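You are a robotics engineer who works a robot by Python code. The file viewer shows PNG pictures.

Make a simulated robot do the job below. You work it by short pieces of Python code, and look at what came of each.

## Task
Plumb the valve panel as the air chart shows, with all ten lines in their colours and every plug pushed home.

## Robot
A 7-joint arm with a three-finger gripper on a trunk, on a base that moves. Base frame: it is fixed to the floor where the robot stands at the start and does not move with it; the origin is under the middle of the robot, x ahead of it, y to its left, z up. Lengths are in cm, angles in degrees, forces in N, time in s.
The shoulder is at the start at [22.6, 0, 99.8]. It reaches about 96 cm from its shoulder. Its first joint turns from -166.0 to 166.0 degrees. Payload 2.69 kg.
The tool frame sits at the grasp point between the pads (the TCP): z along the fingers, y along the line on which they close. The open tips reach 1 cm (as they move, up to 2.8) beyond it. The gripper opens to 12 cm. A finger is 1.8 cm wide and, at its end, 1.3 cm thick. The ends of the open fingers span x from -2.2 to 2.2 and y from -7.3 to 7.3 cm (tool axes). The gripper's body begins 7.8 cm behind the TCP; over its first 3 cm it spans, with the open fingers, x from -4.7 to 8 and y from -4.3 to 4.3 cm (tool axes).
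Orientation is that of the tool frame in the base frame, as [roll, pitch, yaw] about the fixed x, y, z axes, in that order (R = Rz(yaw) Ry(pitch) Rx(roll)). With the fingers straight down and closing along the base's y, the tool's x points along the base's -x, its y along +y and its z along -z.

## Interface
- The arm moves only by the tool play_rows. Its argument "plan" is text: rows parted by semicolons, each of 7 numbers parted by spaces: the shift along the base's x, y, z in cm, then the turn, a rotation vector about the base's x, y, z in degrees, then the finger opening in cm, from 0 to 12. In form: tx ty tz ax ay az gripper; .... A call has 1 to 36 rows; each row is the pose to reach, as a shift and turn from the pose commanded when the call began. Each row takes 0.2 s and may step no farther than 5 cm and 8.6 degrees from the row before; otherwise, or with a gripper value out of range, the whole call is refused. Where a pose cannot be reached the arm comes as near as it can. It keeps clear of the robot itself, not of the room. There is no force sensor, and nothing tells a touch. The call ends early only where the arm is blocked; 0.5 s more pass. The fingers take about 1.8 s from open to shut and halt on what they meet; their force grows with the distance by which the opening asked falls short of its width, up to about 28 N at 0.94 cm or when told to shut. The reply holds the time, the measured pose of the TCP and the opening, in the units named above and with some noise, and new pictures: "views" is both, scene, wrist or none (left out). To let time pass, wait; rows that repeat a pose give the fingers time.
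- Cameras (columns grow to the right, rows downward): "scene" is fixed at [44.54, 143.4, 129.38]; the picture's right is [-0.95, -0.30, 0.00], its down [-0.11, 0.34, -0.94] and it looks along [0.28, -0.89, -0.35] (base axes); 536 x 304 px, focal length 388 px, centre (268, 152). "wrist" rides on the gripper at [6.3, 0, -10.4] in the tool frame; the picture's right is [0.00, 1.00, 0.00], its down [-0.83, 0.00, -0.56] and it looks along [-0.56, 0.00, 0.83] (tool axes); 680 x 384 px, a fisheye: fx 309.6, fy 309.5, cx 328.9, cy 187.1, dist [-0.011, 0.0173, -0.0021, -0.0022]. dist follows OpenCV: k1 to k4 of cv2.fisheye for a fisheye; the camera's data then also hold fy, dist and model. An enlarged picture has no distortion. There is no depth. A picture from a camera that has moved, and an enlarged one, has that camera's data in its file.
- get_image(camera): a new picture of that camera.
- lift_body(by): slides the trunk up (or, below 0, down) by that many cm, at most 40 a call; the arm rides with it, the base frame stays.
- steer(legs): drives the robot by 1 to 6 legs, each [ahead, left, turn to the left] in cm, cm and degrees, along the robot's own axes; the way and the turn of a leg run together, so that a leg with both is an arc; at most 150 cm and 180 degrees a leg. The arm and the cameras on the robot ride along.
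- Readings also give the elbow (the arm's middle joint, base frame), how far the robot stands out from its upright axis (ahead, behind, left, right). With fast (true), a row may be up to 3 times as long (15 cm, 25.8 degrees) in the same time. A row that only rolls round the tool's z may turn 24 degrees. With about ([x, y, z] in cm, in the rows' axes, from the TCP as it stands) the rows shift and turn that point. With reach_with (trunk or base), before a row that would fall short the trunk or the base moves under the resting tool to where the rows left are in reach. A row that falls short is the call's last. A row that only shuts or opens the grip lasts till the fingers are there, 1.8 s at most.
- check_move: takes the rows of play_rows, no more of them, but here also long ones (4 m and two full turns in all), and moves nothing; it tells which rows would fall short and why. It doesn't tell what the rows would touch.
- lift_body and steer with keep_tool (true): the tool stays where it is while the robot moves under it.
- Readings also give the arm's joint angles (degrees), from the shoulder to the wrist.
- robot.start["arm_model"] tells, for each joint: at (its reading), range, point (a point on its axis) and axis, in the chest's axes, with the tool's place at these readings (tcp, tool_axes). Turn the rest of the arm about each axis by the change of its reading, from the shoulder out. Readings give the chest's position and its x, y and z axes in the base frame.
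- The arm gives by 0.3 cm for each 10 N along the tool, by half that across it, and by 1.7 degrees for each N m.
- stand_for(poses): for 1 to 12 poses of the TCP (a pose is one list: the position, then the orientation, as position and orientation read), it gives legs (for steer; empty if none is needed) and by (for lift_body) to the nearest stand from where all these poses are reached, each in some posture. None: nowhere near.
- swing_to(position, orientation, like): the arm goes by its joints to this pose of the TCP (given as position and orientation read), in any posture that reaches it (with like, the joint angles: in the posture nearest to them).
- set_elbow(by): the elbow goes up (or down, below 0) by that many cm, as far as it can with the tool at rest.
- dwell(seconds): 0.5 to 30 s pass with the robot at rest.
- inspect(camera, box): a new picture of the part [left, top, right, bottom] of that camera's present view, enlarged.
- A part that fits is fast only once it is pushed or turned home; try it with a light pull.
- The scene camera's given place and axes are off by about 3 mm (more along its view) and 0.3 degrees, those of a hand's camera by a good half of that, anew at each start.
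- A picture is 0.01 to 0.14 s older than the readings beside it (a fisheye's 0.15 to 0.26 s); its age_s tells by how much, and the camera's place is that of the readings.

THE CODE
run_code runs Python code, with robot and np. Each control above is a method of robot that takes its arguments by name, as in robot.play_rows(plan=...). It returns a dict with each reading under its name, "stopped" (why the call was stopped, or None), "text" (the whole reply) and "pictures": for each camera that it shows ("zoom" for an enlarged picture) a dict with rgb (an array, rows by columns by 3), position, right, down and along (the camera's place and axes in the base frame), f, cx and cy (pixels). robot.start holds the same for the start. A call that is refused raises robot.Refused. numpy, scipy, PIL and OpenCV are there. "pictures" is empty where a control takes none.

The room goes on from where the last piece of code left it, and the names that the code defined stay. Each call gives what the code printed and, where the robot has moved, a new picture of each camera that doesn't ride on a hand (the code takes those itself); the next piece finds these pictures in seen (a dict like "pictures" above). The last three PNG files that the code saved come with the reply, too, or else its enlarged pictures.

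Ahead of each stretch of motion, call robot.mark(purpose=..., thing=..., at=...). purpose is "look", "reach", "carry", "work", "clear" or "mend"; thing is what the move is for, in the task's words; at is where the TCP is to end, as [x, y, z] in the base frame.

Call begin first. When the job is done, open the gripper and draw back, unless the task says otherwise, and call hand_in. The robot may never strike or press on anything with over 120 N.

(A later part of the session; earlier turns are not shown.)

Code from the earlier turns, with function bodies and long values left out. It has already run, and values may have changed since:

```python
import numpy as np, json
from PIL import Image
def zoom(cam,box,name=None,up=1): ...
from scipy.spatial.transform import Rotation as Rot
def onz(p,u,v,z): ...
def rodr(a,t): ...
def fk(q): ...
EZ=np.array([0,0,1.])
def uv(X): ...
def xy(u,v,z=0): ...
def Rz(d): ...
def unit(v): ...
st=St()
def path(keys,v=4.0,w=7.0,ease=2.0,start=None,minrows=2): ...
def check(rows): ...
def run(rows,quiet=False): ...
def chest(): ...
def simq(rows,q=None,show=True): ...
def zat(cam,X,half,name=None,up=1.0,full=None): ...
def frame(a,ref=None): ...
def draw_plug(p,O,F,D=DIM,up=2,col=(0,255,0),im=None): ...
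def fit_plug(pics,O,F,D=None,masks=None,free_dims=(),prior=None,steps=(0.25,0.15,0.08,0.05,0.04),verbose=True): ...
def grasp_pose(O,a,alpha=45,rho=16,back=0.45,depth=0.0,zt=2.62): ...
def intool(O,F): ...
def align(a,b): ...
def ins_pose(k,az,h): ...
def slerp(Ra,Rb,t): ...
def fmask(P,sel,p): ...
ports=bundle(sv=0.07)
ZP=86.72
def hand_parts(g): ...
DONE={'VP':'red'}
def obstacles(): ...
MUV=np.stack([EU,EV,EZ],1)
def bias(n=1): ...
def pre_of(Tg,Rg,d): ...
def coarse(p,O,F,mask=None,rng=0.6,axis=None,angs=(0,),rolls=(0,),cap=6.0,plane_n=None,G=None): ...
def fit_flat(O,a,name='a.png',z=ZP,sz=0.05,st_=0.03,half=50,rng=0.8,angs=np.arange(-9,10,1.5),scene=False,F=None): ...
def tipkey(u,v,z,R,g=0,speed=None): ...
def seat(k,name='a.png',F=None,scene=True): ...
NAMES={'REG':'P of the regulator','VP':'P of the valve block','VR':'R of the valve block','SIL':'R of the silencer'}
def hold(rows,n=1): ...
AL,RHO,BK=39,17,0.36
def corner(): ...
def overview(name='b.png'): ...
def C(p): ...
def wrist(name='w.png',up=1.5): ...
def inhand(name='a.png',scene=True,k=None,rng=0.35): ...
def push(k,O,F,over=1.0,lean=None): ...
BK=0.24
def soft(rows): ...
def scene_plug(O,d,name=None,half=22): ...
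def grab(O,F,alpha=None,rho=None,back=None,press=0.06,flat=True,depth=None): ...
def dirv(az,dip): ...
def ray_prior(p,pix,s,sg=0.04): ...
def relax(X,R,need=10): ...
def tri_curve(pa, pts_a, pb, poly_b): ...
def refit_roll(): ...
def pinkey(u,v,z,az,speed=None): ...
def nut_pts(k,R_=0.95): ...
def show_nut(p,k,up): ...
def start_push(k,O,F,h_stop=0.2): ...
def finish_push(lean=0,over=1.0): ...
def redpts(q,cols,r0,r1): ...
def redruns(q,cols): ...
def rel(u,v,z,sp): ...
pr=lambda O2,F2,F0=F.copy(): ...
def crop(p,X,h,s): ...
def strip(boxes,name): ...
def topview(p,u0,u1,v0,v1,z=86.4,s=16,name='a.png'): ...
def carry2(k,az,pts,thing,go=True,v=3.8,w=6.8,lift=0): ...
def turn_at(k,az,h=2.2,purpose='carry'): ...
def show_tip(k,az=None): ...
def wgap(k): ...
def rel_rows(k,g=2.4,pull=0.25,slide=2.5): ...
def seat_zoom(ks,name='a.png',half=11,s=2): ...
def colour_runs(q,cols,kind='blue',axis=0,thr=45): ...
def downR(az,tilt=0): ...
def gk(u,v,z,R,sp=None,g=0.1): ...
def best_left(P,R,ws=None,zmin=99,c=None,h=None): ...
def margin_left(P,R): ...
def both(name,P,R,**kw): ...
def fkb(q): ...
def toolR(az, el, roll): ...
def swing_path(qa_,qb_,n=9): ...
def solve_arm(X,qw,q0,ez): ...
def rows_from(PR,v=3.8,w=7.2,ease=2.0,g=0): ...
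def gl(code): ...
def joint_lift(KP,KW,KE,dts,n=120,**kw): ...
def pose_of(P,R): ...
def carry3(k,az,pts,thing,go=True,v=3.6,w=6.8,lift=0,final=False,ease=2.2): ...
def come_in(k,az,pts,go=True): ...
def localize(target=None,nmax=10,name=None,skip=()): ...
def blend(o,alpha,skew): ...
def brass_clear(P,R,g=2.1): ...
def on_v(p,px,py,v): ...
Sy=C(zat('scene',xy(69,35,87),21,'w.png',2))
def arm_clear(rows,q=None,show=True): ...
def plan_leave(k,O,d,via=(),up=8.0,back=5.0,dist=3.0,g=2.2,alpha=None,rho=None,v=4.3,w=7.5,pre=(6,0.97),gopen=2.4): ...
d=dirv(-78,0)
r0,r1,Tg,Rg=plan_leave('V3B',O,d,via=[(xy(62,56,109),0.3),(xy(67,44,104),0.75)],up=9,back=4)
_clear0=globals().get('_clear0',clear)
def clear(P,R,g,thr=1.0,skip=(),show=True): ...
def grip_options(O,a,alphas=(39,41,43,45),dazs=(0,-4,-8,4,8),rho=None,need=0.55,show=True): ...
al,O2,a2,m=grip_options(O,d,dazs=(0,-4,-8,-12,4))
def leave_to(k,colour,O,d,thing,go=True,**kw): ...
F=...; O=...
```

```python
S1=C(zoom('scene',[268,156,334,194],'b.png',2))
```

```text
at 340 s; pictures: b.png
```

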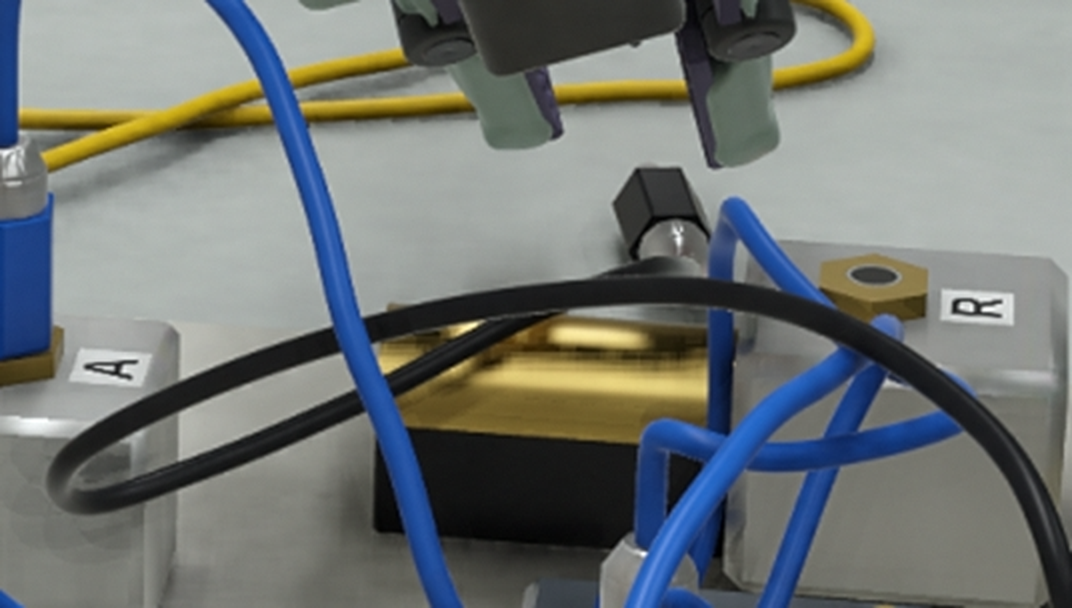

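```python
al,O2,a2,m=grip_options(O,unit(F[:,2]*[1,1,0]),alphas=(41,43,45),dazs=(0,-3,-6,-9))
if m>0.45: print(grab(O2,frame(a2),alpha=al,back=0.2))
```

```text
alpha 43 turn -9 0.64 {'box/silencer': 0.64, 'box/brass': 0.68}
alpha 45 turn -6 0.69 {'box/silencer': 0.69, 'box/nutSIL': 1.46, 'box/brass': 0.95}
alpha 45 turn -9 0.95 {'box/silencer': 0.95, 'box/brass': 1.03}
alpha 45 turn -3 0.51 {'box/silencer': 0.51, 'box/nutSIL': 1.09, 'box/brass': 0.9}
clearance {}
to [63.412 46.114 89.046] depth 0.01 bias [ 0.016 -0.187  0.099]
t 342.3 pos [63.15 46.4  89.05] err [-0.246  0.099  0.103] rot err [-0.056  0.259  0.104] gap 1.46 
  q [ -49.7   92.9   90.1   99.1 -142.3  -87.3 -114.7] elbow [28.22, 64.87, 104.32] stopped None
wrist score 0.44 (np.float64(-1.5), 0)
in tool: front [0.639 0.1   4.079] alpha 45.1 skew 0.9 roll 31.0
in tool: front [0.639 0.1   4.079] alpha 45.1 skew 0.9 roll 31.0
leading fingertip below the hex face by 0.26
True
at 342 s; pictures: scene, a.png
```

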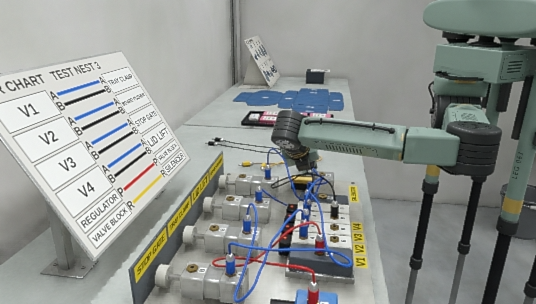

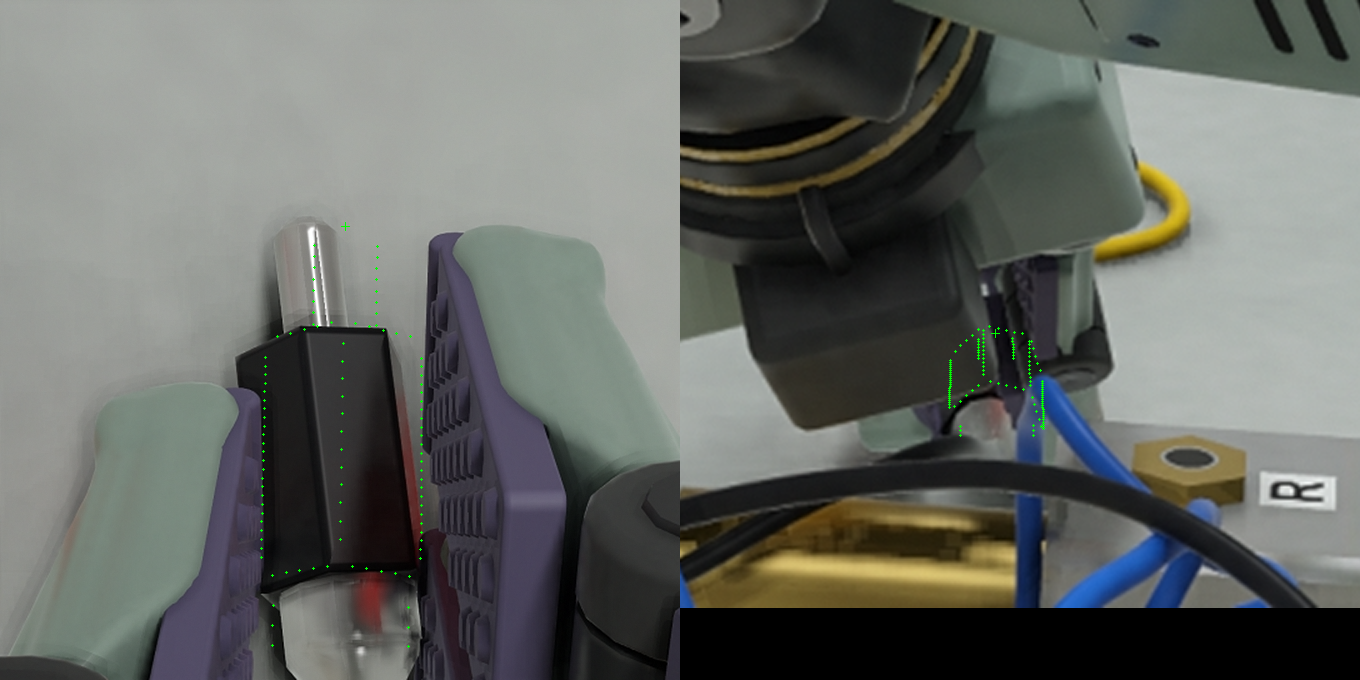

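```python
def refit_wide(name='a.png'):
    Wf=wrist(None); O=st.T+st.R@st.o; F=st.R@st.f; qa=C(zat('wrist',O+0.1*F[:,2],58,None,1,Wf))
    O,F,sc,an=coarse(qa,O,F,fmask,0.5,None,np.arange(-12,12.1,2),rolls=range(-30,30,5)); print('search',round(sc,2),an)
    pr=lambda O2,F2,O0=O.copy(),F0=F.copy():np.r_[(O2-O0)/0.12,(F2[:,2]-F0[:,2])/0.03]
    O,F,_=fit_plug([qa],O,F,masks=[fmask],steps=(0.05,0.04,0.03),prior=pr,verbose=False); st.o,st.f=intool(O,F)
    Image.fromarray(draw_plug(qa,O,F,up=1)).save(name)
refit_wide(); corner()
```

```text
search 0.58 (np.float64(-12.0), 0)
in tool: front [ 0.598 -0.239  4.051] alpha 44.4 skew -11.0 roll 35.1
leading fingertip below the hex face by 0.07
at 342 s; pictures: a.png
```

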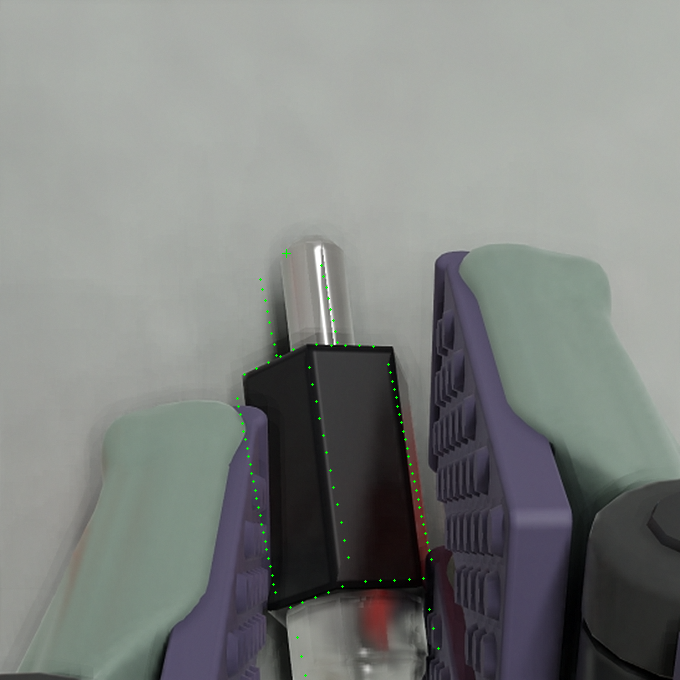

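```python
robot.mark(purpose='mend',thing='regrip the black plug squarely',at=[float(x) for x in st.CP])
a3=dirv(-80.5,0); Tg,Rg=grasp_pose(xy(69.25,32.88,ZP),a3,alpha=45,rho=RHO,back=0.2,depth=-0.04)
rows=[(st.CP,st.CR,2.4)]+soft(path([(st.CP+0.7*EZ,st.CR,2.4,0.8),(pre_of(Tg,Rg,1.5),Rg,2.4,1.0)],ease=0.8,start=(st.CP,st.CR,2.4)))
print([clear(p,R,2.4,thr=0.5,skip=('bench',),show=False) for p,R,g_ in rows]); run(rows)
O,F=fit_flat(xy(69.25,32.88,ZP),dirv(-79,0),rng=1.0,angs=np.arange(-12,13,2))
al,O2,a2,m=grip_options(O,unit(F[:,2]*[1,1,0]),alphas=(43,45,46),dazs=(0,-2,-4))
```

```text
[{'box/brass': 0.4}, {}, {}, {}, {}, {}, {}]
t 344.1 pos [63.33 46.56 90.57] err [-0.246 -0.059  0.055] rot err [-0.05  -0.018 -0.05 ] gap 2.44 
  q [ -51.9   96.8   89.2  101.3 -144.2  -83.3 -118.6] elbow [26.69, 64.73, 106.41] stopped None
fit O [63.392 42.799 86.779] axis [ 0.437 -0.9    0.015] q [(61, 88, 0.004)] {}
score 0.59 (np.int64(6), 0) uv [69.045 32.911 86.779] az -72.6 moved [-0.208 -0.     0.059]
alpha 46 turn -4 0.43 {'box/silencer': 0.43, 'box/nutSIL': 1.0, 'box/brass': 1.06}
alpha 46 turn -2 0.37 {'box/silencer': 0.37, 'box/nutSIL': 0.88, 'box/brass': 1.05}
alpha 45 turn -4 0.25 {'box/silencer': 0.25, 'box/nutSIL': 0.8, 'box/brass': 0.89}
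alpha 45 turn -2 0.2 {'box/silencer': 0.2, 'box/nutSIL': 0.69, 'box/brass': 0.88}
at 344 s; pictures: scene, a.png
```

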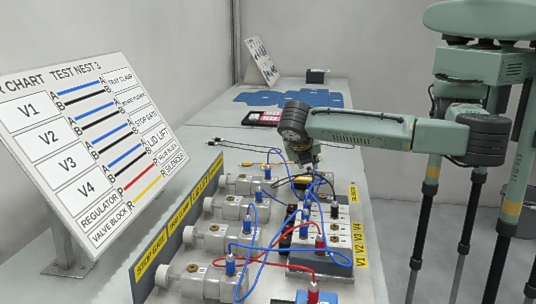

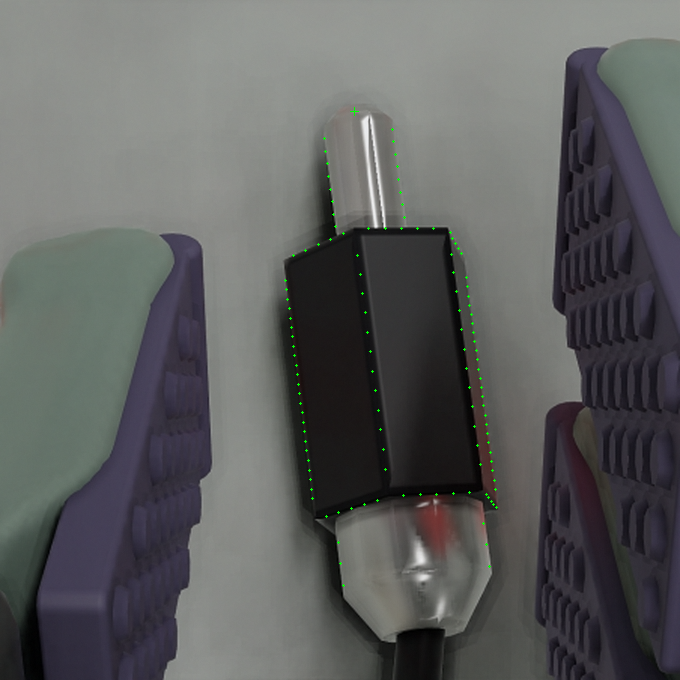

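```python
a=unit(F[:,2]*[1,1,0]); a2=dirv(-74.3,0); O2=O-1.5*a+1.5*a2
print(grab(O2,frame(a2),alpha=46,back=0.2))
```

```text
clearance {'box/silencer': 0.22}
to [62.704 45.968 89.067] depth 0.06 bias [-0.117 -0.108  0.008]
t 346.1 pos [62.64 46.08 89.13] err [-0.181  0.003  0.071] rot err [-0.013  0.061 -0.255] gap 1.47 
  q [ -55.6   96.6   90.3  106.6 -142.3  -77.3 -122.8] elbow [24.49, 64.59, 106.24] stopped None
wrist score 0.48 (np.float64(-3.0), -5)
in tool: front [ 0.566 -0.034  3.836] alpha 46.7 skew -0.9 roll 36.2
in tool: front [ 0.566 -0.034  3.836] alpha 46.7 skew -0.9 roll 36.2
leading fingertip below the hex face by 0.5
True
at 346 s; pictures: scene, a.png
```

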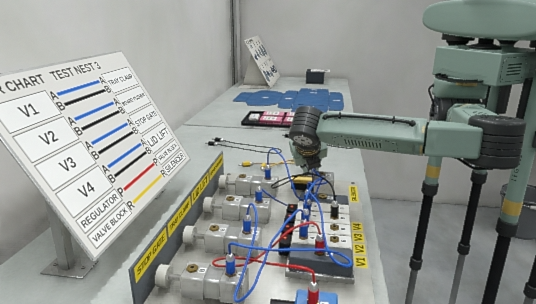

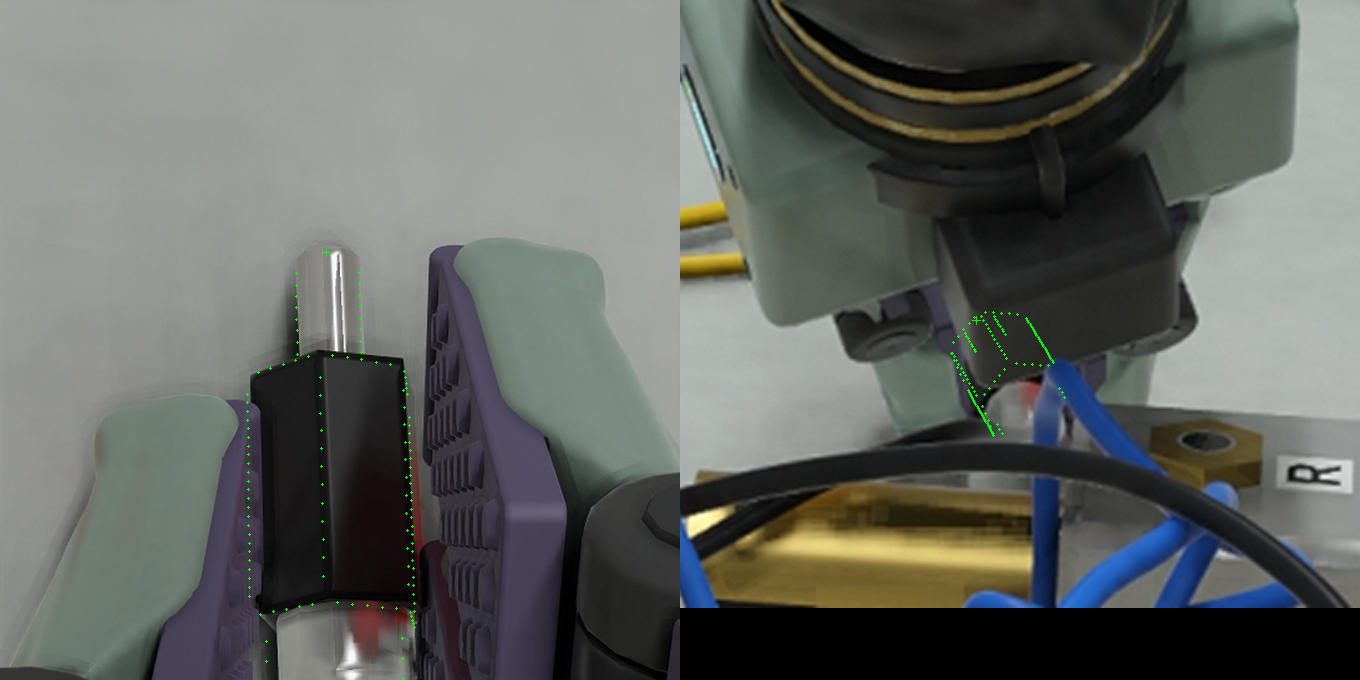

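```python
robot.mark(purpose='carry',thing='black line to port '+NAMES['SGB'],at=[float(x) for x in ins_pose('SGB',86,2.3)[0]])
run(hold(path([(st.CP+3*EZ,st.CR,0,1.5)],ease=1.2),2))
refit_wide('b.png'); O,F=inhand(scene=False); corner(); print(st.gap)
```

```text
t 347.4 pos [62.8  46.04 91.96] err [-0.021 -0.037 -0.099] rot err [-0.042 -0.061 -0.189] gap 1.45 
  q [ -55.5   98.3   87.2  106.  -144.3  -79.2 -124.5] elbow [24.65, 64.32, 107.6] stopped None
search 0.67 (np.float64(0.0), 0)
in tool: front [0.556 0.01  3.858] alpha 46.6 skew -1.7 roll 33.6
wrist score 0.64 (np.float64(0.0), 0)
in tool: front [0.554 0.015 3.857] alpha 46.9 skew -1.6 roll 33.0
in tool: front [0.554 0.015 3.857] alpha 46.9 skew -1.6 roll 33.0
leading fingertip below the hex face by 0.49
1.45
at 347 s; pictures: scene, b.png, a.png
```

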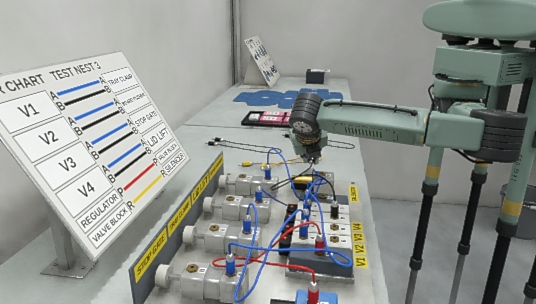

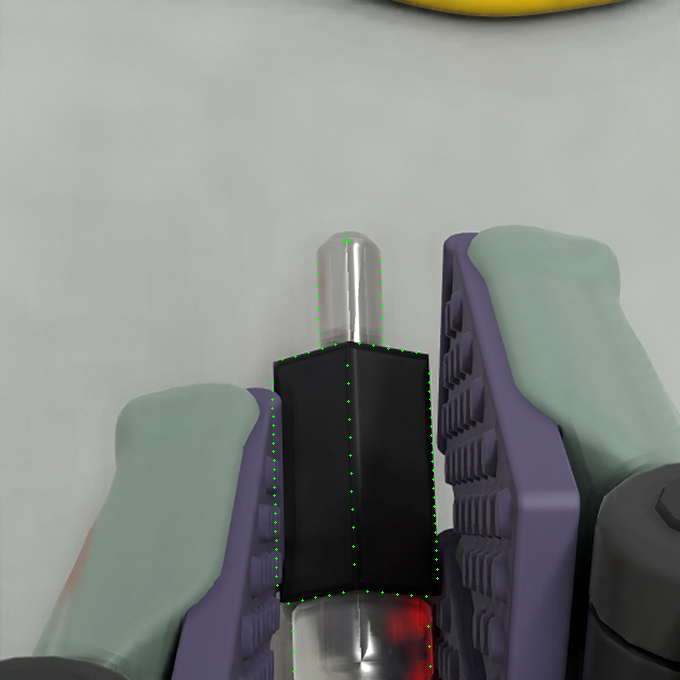

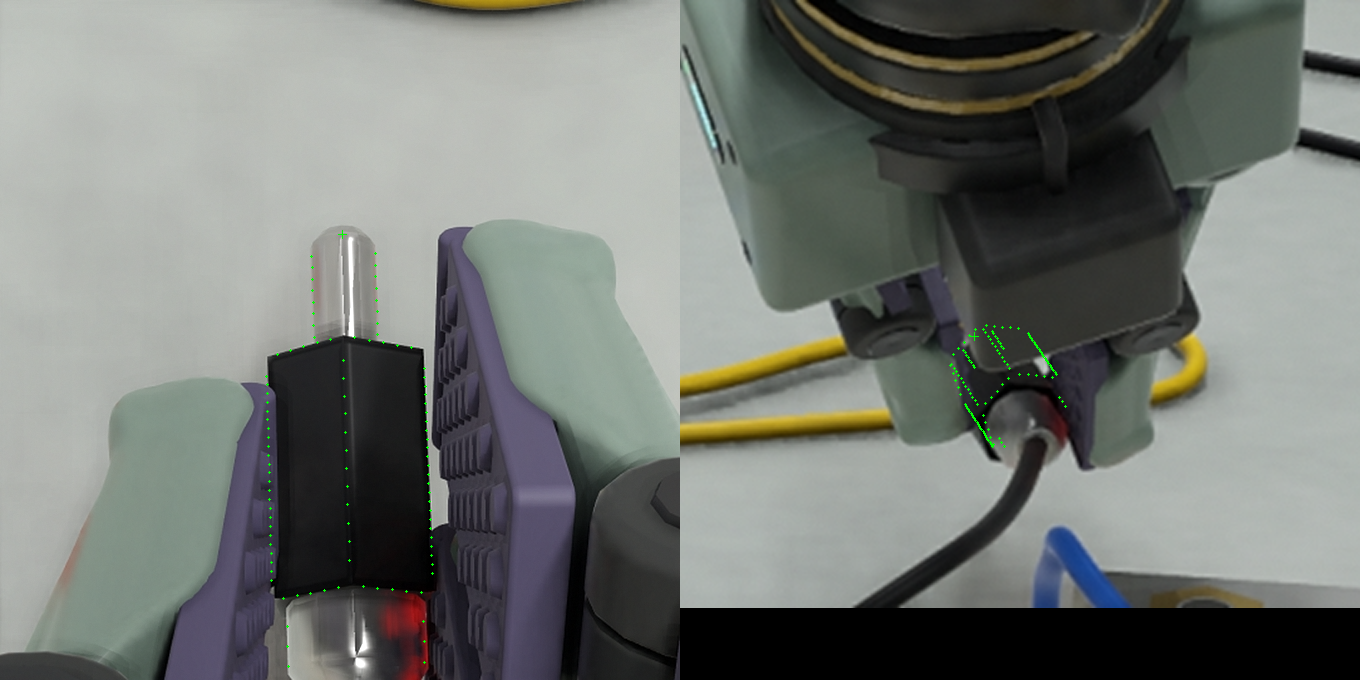

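```python
def carry3(k,az,pts,thing,go=True,v=3.6,w=6.8,lift=0,final=False,ease=2.2):
    R0_=st.CR; Th,Rh=ins_pose(k,az,2.3); keys=[(st.CP+lift*EZ,st.CR,0,2.5)] if lift else []
    for p in pts:
        u,v_,z,t=p[:4]; keys.append(tipkey(u,v_,z,relax(xy(u,v_,z),slerp(R0_,Rh,t)) if np.isscalar(t) else t,speed=p[4] if len(p)>4 else None))
    if final: keys.append((Th,Rh,0,1.8))
    rows=soft(path(keys,v=v,w=w,ease=ease))
    if 36<len(rows)<=42: rows=soft(path(keys,v=v*1.2,w=min(w*1.18,8.2),ease=ease))
    ok=check(rows); A=arm_clear(rows)
    if not ok: simq(rows)
    clear(*ins_pose(k,az,0),1.45,thr=0.8); bad={}
    for p,R,g_ in rows[3::2]: bad.update(clear(p,R,1.45,thr=0.5,show=False))
    if bad: print('path passes close to',bad)
    if ok and not bad and go and min(list(A.values())+[9])>0.5:
        robot.mark(purpose='carry',thing=thing+' to port '+NAMES[k],at=[float(x) for x in Th]); return run(rows)
    return False
c_,h_=chest(); both('SGB',*ins_pose('SGB',86,0))
if carry3('SGB',86,[(68,37,101,0.15),(69,48,114,0.5),(75,63,117,0.8),(82,79,110,0.97),(84.4,86,100,1.0)],'black line',final=True):
    O,F=inhand(k='SGB'); corner(); overview('b.png'); wrist('w.png')
```

```text
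SGB             +1:  27 [-28  96  87  46 132  81 109] ez 106   -1:  30 [-27  94  80  46 -42 -83 -68] ez 104
33 rows: every row is in reach
arm clearance {} end elbow [ 51.  52. 113.]
clearance {'finger/SG': 0.01, 'finger/nutSGB': 0.44}
t 354.1 pos [70.99 96.33 96.9 ] err [0.073 0.032 0.13 ] rot err [-0.231  0.075  0.047] gap 1.45 
  q [-26.2  98.1  87.   42.8 -49.4 -81.8 -68.4] elbow [42.57, 60.74, 107.52] stopped None
localize {'SGB': (0.0, 0.5)} 
  shift uv [-0.081  0.022  0.032] turn [-0.01   0.023  0.008]
wrist score 0.61 (np.float64(0.0), 0)
in tool: front [0.572 0.012 3.801] alpha 46.1 skew -1.7 roll 34.1
wrist only: tip-hole [0.054 0.021 1.084]
scene score 0.61 slide 0.33 tip 0.0 weight 59.6
fit O [70.645 99.025 93.69 ] axis [-0.    -0.004 -1.   ] q [(50, 88, 0.008), (43, 88, 0.003)] {}
in tool: front [0.463 0.01  4.098] alpha 46.8 skew -1.5 roll 35.1
tip-hole [0.066 0.296 0.96 ] tilt [-0.059 -0.223]
leading fingertip below the hex face by 0.39
at 354 s; pictures: scene, a.png, b.png, w.png
```

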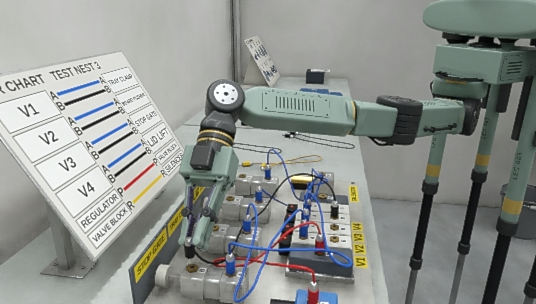

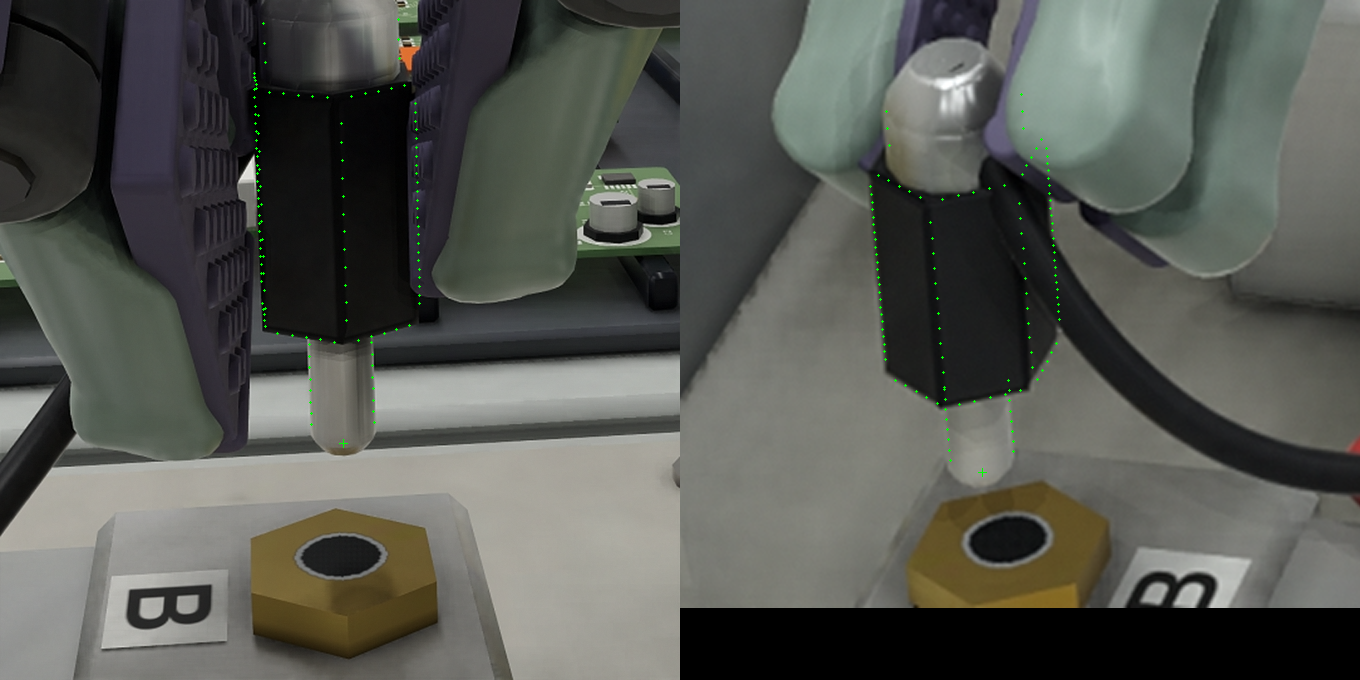

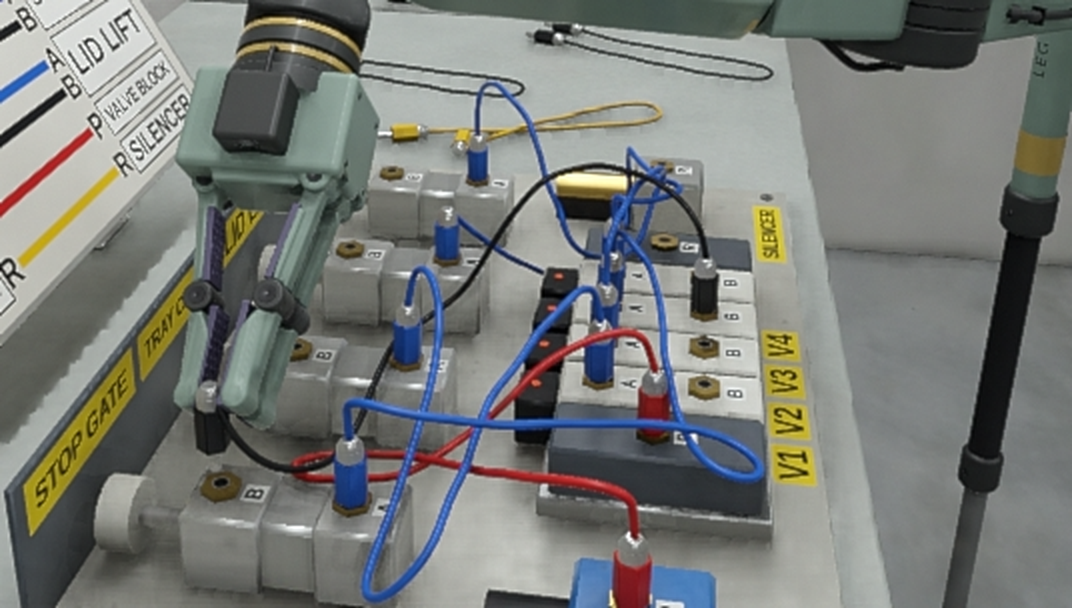

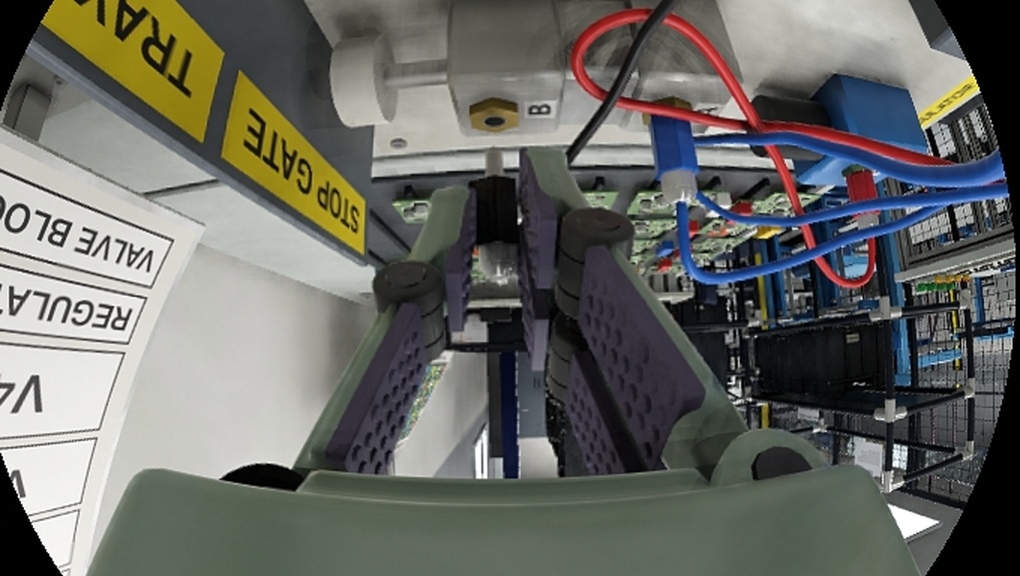

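```python
push('SGB',O,F,over=1.1,lean=3.0); seat('SGB',name='b.png'); seat_zoom(['SGB','SGA']); print(st.gap)
```

```text
t 357.2 pos [70.86 95.98 94.44] err [-0.02  -0.133  0.903] rot err [ 0.958 -0.297 -0.192] gap 1.38 
  q [-27.2  95.9  86.9  44.6 -49.3 -81.2 -69.9] elbow [41.66, 61.06, 106.82] stopped None
front by hand [-0.024  0.003 -0.114]
scene gap 0.05 score 0.57 roll 4
1.38
at 357 s; pictures: scene, b.png, a.png
```

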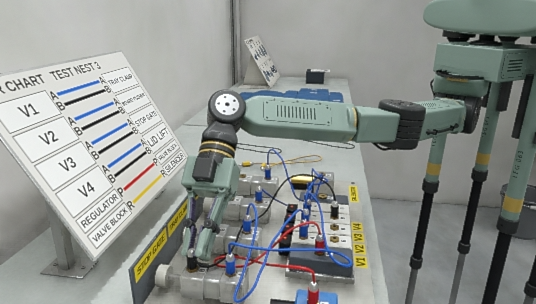

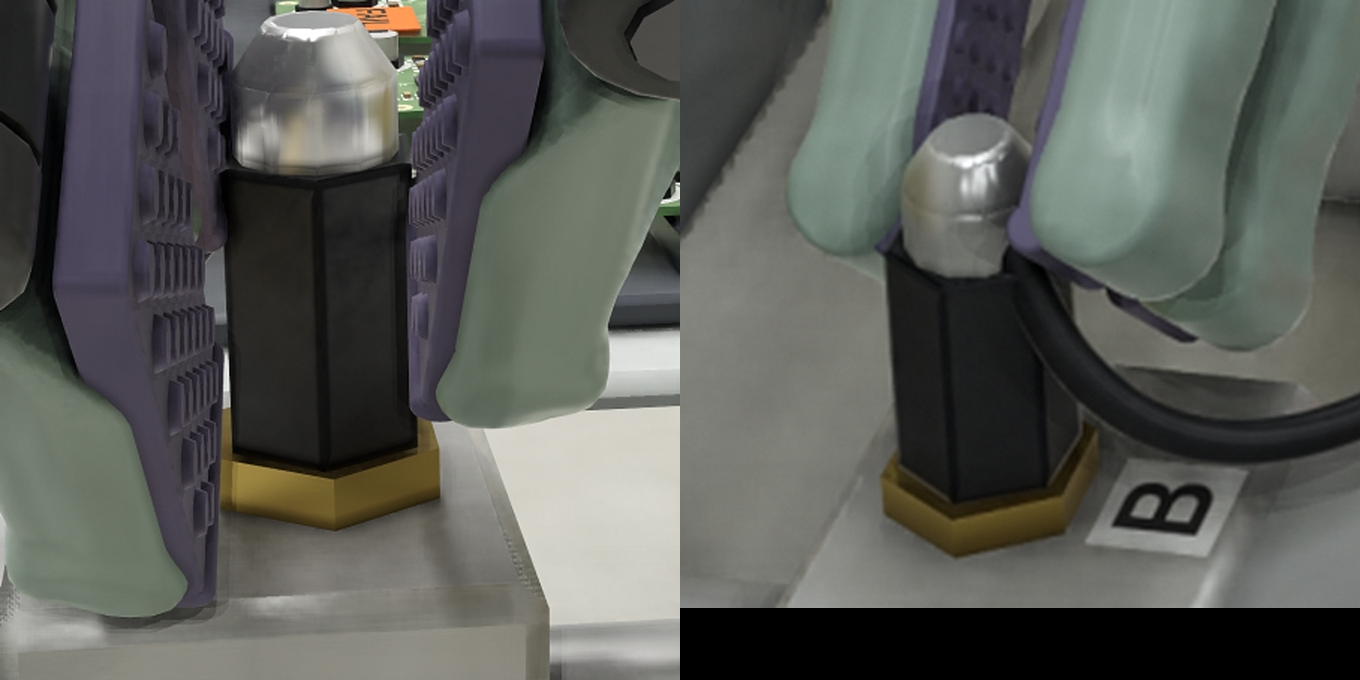

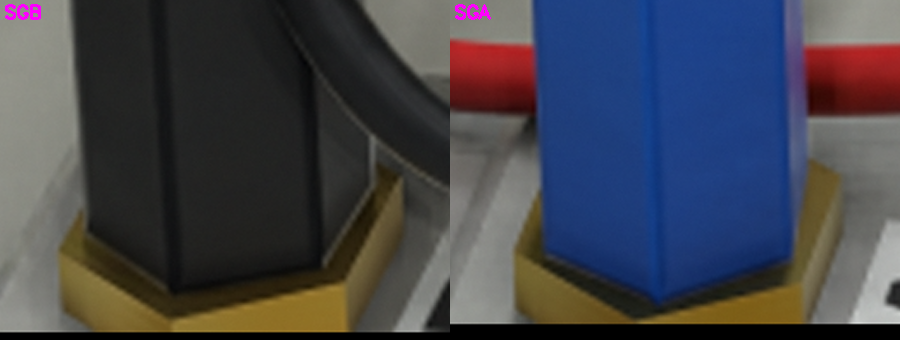

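```python
hd=unit(st.Ral[:,2]*[1,1,0]); run(hold([(st.CP-0.15*EZ+0.06*hd,st.CR,0),(st.CP-0.3*EZ+0.12*hd,st.CR,0)],2)); seat('SGB',name='b.png'); seat_zoom(['SGB','SGA']); print(st.gap)
```

```text
t 358.0 pos [70.87 96.02 94.41] err [ 0.003 -0.212  1.173] rot err [ 1.358 -0.272  0.007] gap 1.38 
  q [-27.3  95.8  86.9  44.8 -49.1 -81.  -70.1] elbow [41.84, 61.51, 106.87] stopped None
front by hand [ 0.045 -0.067 -0.167]
scene gap 0.05 score 0.59 roll 8
1.38
at 358 s; pictures: scene, b.png, a.png
```

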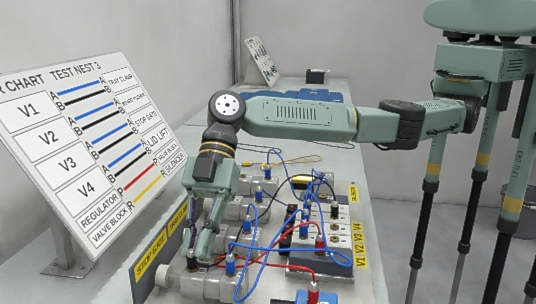

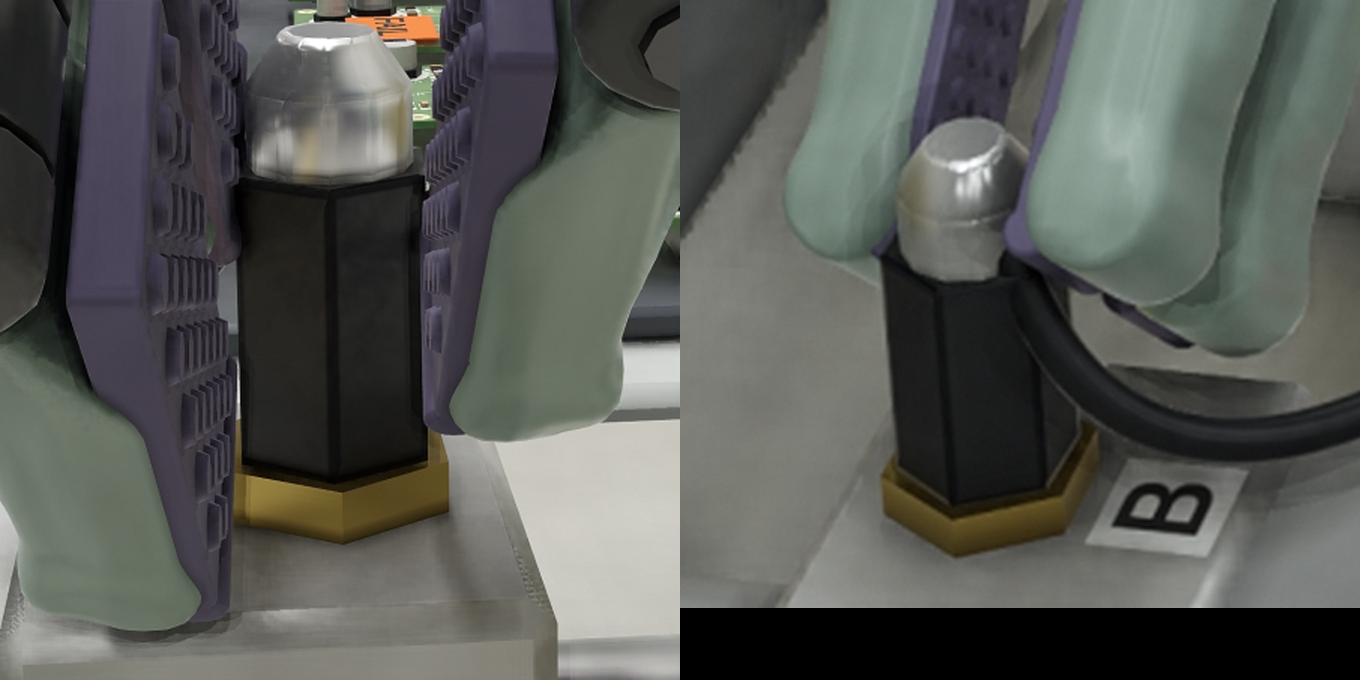

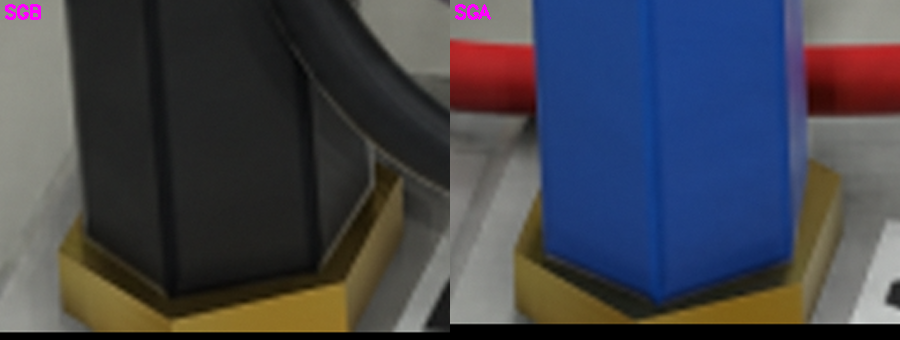

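```python
def push(k,O,F,over=1.3,lean=None,fwd=0.1):
    if lean is None: lean=float(np.clip((corner()-0.28)/0.035,0,4.5))
    tip=O+1.3*F[:,2]; Rc=align(F[:,2],-EZ)
    T2=tip+Rc@(st.T-tip); h=(tip-ports[k])[2]+1.3; d=ports[k]-tip; d[2]=0
    Pal=st.CP+(T2-st.T)+d-h*EZ; Ral=Rc@st.CR
    hd=unit(Ral[:,2]*[1,1,0]); Rl=rodr(unit(np.cross(hd,-EZ)),np.radians(lean))
    piv=Pal+Ral@st.o+0.6*EZ; st.Pal=piv+Rl@(Pal-piv); st.Ral=Rl@Ral
    robot.mark(purpose='work',thing='push the plug home in port '+NAMES[k],at=[float(x) for x in st.Pal])
    h1=min(1.7,h-0.15)
    rows=path([(Pal+h1*EZ,Ral,0,0.4)],ease=0.8)+path([(Pal+0.5*EZ,Ral,0,0.35),(st.Pal-over*EZ+fwd*hd,st.Ral,0,0.4)],ease=1.0,start=(Pal+h1*EZ,Ral,0))
    run(hold(rows,2))
O,d=scene_plug(xy(103.6,17,ZP),dirv(-6,0))
if leave_to('SGB','black',O,d,'black line plug',via=[(xy(81,63,111),toolR(40,-42,172)),(xy(84,42,110),toolR(2,-38,120)),(xy(92,26,103),toolR(-5,-36,55))],up=10,back=5,pre=(5,0.85),w=7.9):
    O,F=fit_flat(O,d,rng=1.4,angs=np.arange(-14,15,2)); overview('b.png'); seat_zoom(['SGB','SGA','V3B'],name='w.png')
```

```text
scene score 0.52 (np.int64(-9), 0) uv [103.168  14.702  86.72 ] az -15.0
clearance {}
pick margin 33.3
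50 rows: would fall short: row 19, 20, 21, 22, 23, 24, 25 (row 19: joint 2, 7 at its end (1 is at the shoulder); short by 1.3 cm and 104.0 degrees; another posture of the arm reaches the last pose; with reach_with the robot looks for a place from which the rows are in reach)
arm clearance {} end elbow [ 57.  49. 109.]
0 [-27.  95.  87.  43. -50. -81. -69.] 0.01 [ 42.  61. 107.]
10 [-27. 103.  84.  49. -53. -90. -69.] 0.0 [ 41.  60. 111.]
20 [-55. 102.  64. 107. -71. -79. -34.] 0.0 [ 24.  64. 112.]
30 [-47. 103.  65. 115. -80. -66.  28.] 0.0 [ 29.  63. 113.]
40 [-27. 108.  86. 110. -68. -47.  84.] 0.0 [ 42.  59. 115.]
49 [-16. 103.  97.  98. -75. -32. 125.] 0.0 [ 47.  57. 111.]
at 358 s; pictures: scene, 1026_zoom.png
```

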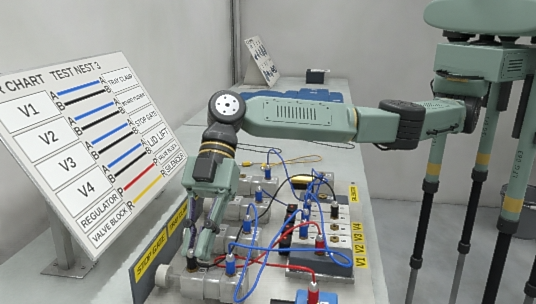

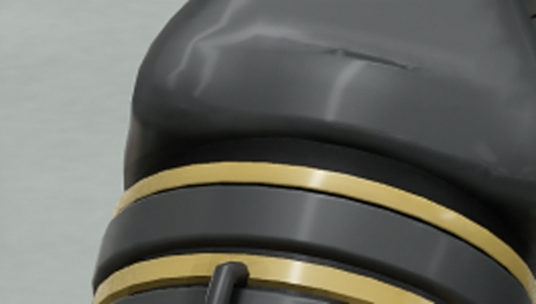

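```python
def plan_txt(rows):
    out=[]; prev=np.zeros(3)
    for p,R,g in rows:
        rv=Rot.from_matrix(R@st.CR.T).as_rotvec(degrees=True); n=np.linalg.norm(rv)
        if n>90:
            alt=rv*(n-360)/n
            if np.linalg.norm(alt-prev)<np.linalg.norm(rv-prev): rv=alt
        prev=rv; out.append(' '.join('%.3f'%x for x in np.r_[np.array(p)-st.CP,rv,g]))
    return '; '.join(out)
O,d=xy(103.7,16.9,ZP),dirv(-7,0)
print(leave_to('SGB','black',O,d,'black line plug',via=[(xy(81,63,111),toolR(40,-42,172)),(xy(84,42,110),toolR(2,-38,120)),(xy(92,26,103),toolR(-5,-36,55))],up=10,back=5,pre=(5,0.85),w=7.9,go=False))
```

```text
clearance {}
pick margin 33.3
49 rows: every row is in reach
arm clearance {} end elbow [ 56.  48. 110.]
False
at 358 s; pictures: scene
```

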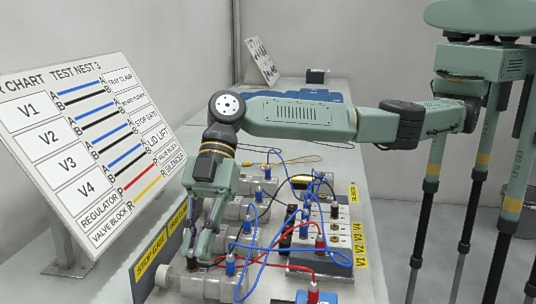

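```python
def reach(O,d,thing,via=(),dist=3.0,g=2.2,alpha=None,rho=None,v=4.3,w=7.9,pre=(5,0.85),go=True):
    alpha=AL if alpha is None else alpha; rho=RHO if rho is None else rho
    Tg,Rg=grasp_pose(O,d,alpha=alpha,rho=rho,back=BK); clear(Tg,Rg,2.2,thr=0.8,skip=('bench',)); print('pick margin',round(margin_left(Tg,Rg),1))
    rot=lambda t: slerp(st.CR,Rg,t) if np.isscalar(t) else t
    keys=[(p,rot(t),g) for p,t in via]
    keys+=[(pre_of(Tg,Rg,dist+pre[0]),rot(pre[1]) if not via or np.isscalar(via[-1][1]) else slerp(keys[-1][1],Rg,pre[1]),g),(pre_of(Tg,Rg,dist),Rg,g,2.5)]
    rows=soft(path(keys,v=v,w=w,ease=1.8))
    if 36<len(rows)<=38: rows=rows[:36]
    ok=check(rows); A=arm_clear(rows+[(Tg,Rg,2)]); bad={}
    if not ok: simq(rows)
    for p,R,g_ in rows[1:]:
        for kk,vv in clear(p,R,g_,thr=0.6,show=False).items(): bad[kk]=min(vv,bad.get(kk,9))
    if bad: print('path passes close to',bad)
    if ok and go and not bad and min(list(A.values())+[9])>0.5:
        robot.mark(purpose='reach',thing=thing,at=[float(x) for x in Tg]); run(rows); return True
    return False
r0,Pr,hdir=rel_rows('SGB'); Pend=xy(82,72,108)
r1=path([(Pr+2.5*EZ-2.5*hdir,st.Ral,2.4,1.6),(Pr+9*EZ-6*hdir,st.Ral,2.4,3.0),(Pend,toolR(62,-42,176),2.2)],ease=1.6,start=(Pr,st.Ral,2.4))
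robot.mark(purpose='clear',thing='plug in port '+NAMES['SGB'],at=[float(x) for x in Pend]); run(r0+r1)
overview('b.png'); seat_zoom(['SGB','SGA','V3B'],name='w.png')
if reach(O,d,'black line plug',via=[(xy(82,55,111),toolR(20,-40,160)),(xy(85,39,109),toolR(0,-37,110)),(xy(92,26,103),toolR(-5,-36,55))]):
    O,F=fit_flat(O,d,rng=1.4,angs=np.arange(-14,15,2))
```

```text
t 362.1 pos [ 70.34  83.41 108.05] err [-0.059  0.031  0.05 ] rot err [ 0.041 -0.042  0.004] gap 2.25 
  q [-45.9 104.2  74.   84.5 -58.6 -87.4 -60.6] elbow [30.17, 63.37, 112.49] stopped None
clearance {}
pick margin 33.3
35 rows: every row is in reach
arm clearance {} end elbow [ 57.  49. 109.]
t 369.2 pos [95.48 33.56 91.72] err [0.05  0.074 0.102] rot err [-0.057 -0.018  0.042] gap 2.25 
  q [-16.7 100.6  94.8 100.1 -63.8 -39.8 111.6] elbow [47.02, 57.47, 109.21] stopped None
fit O [100.085  31.911  86.725] axis [ 0.998  0.063 -0.007] q [(62, 88, 0.004)] {}
score 0.59 (np.int64(2), 0) uv [103.714  16.695  86.725] az -4.9 moved [ 0.045 -0.201  0.005]
at 369 s; pictures: scene, b.png, w.png, a.png
```

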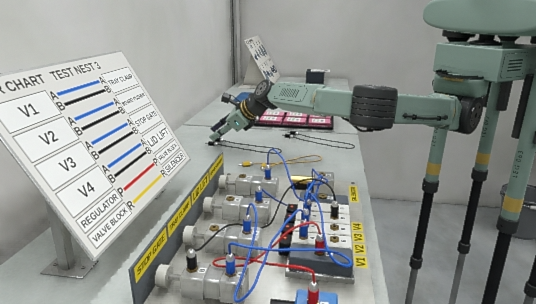

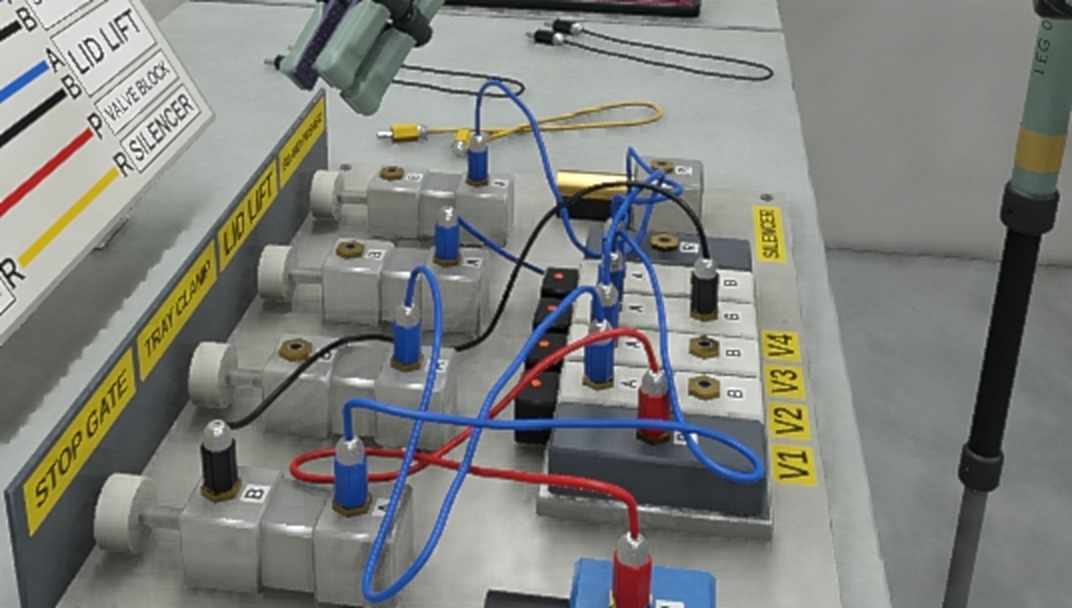

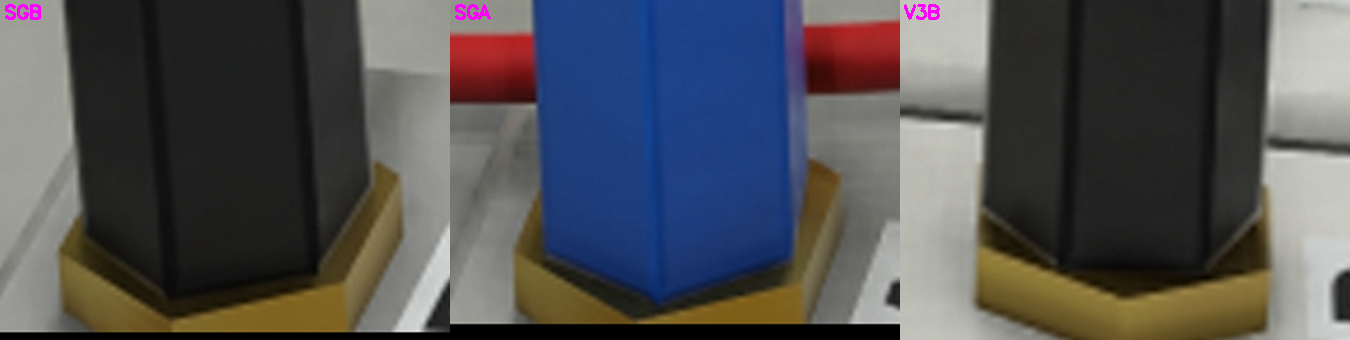

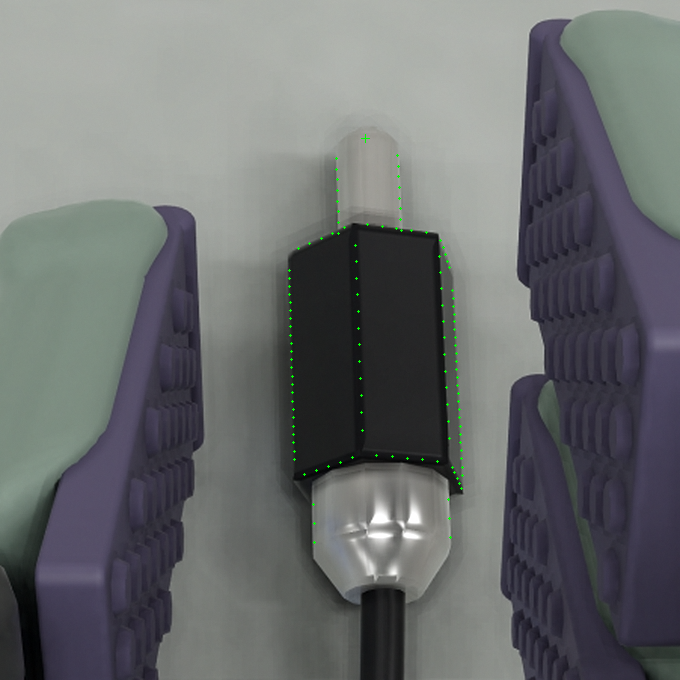

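```python
print(grab(O,F)); Wf=wrist('w.png'); HB=C(Wf)
```

```text
clearance {}
to [96.618 32.391 89.005] depth -0.04 bias [0.121 0.086 0.121]
t 371.4 pos [96.51 32.33 89.13] err [0.013 0.025 0.246] rot err [-0.342 -0.035 -0.346] gap 1.4 
  q [-13.6  98.   96.9  98.7 -57.3 -40.5 105.9] elbow [48.95, 56.69, 108.15] stopped None
wrist score 0.62 (np.float64(0.0), 0)
in tool: front [0.403 0.163 3.942] alpha 40.0 skew 2.1 roll 30.9
in tool: front [0.403 0.163 3.942] alpha 40.0 skew 2.1 roll 30.9
leading fingertip below the hex face by 0.37
True
at 371 s; pictures: scene, a.png, w.png
```

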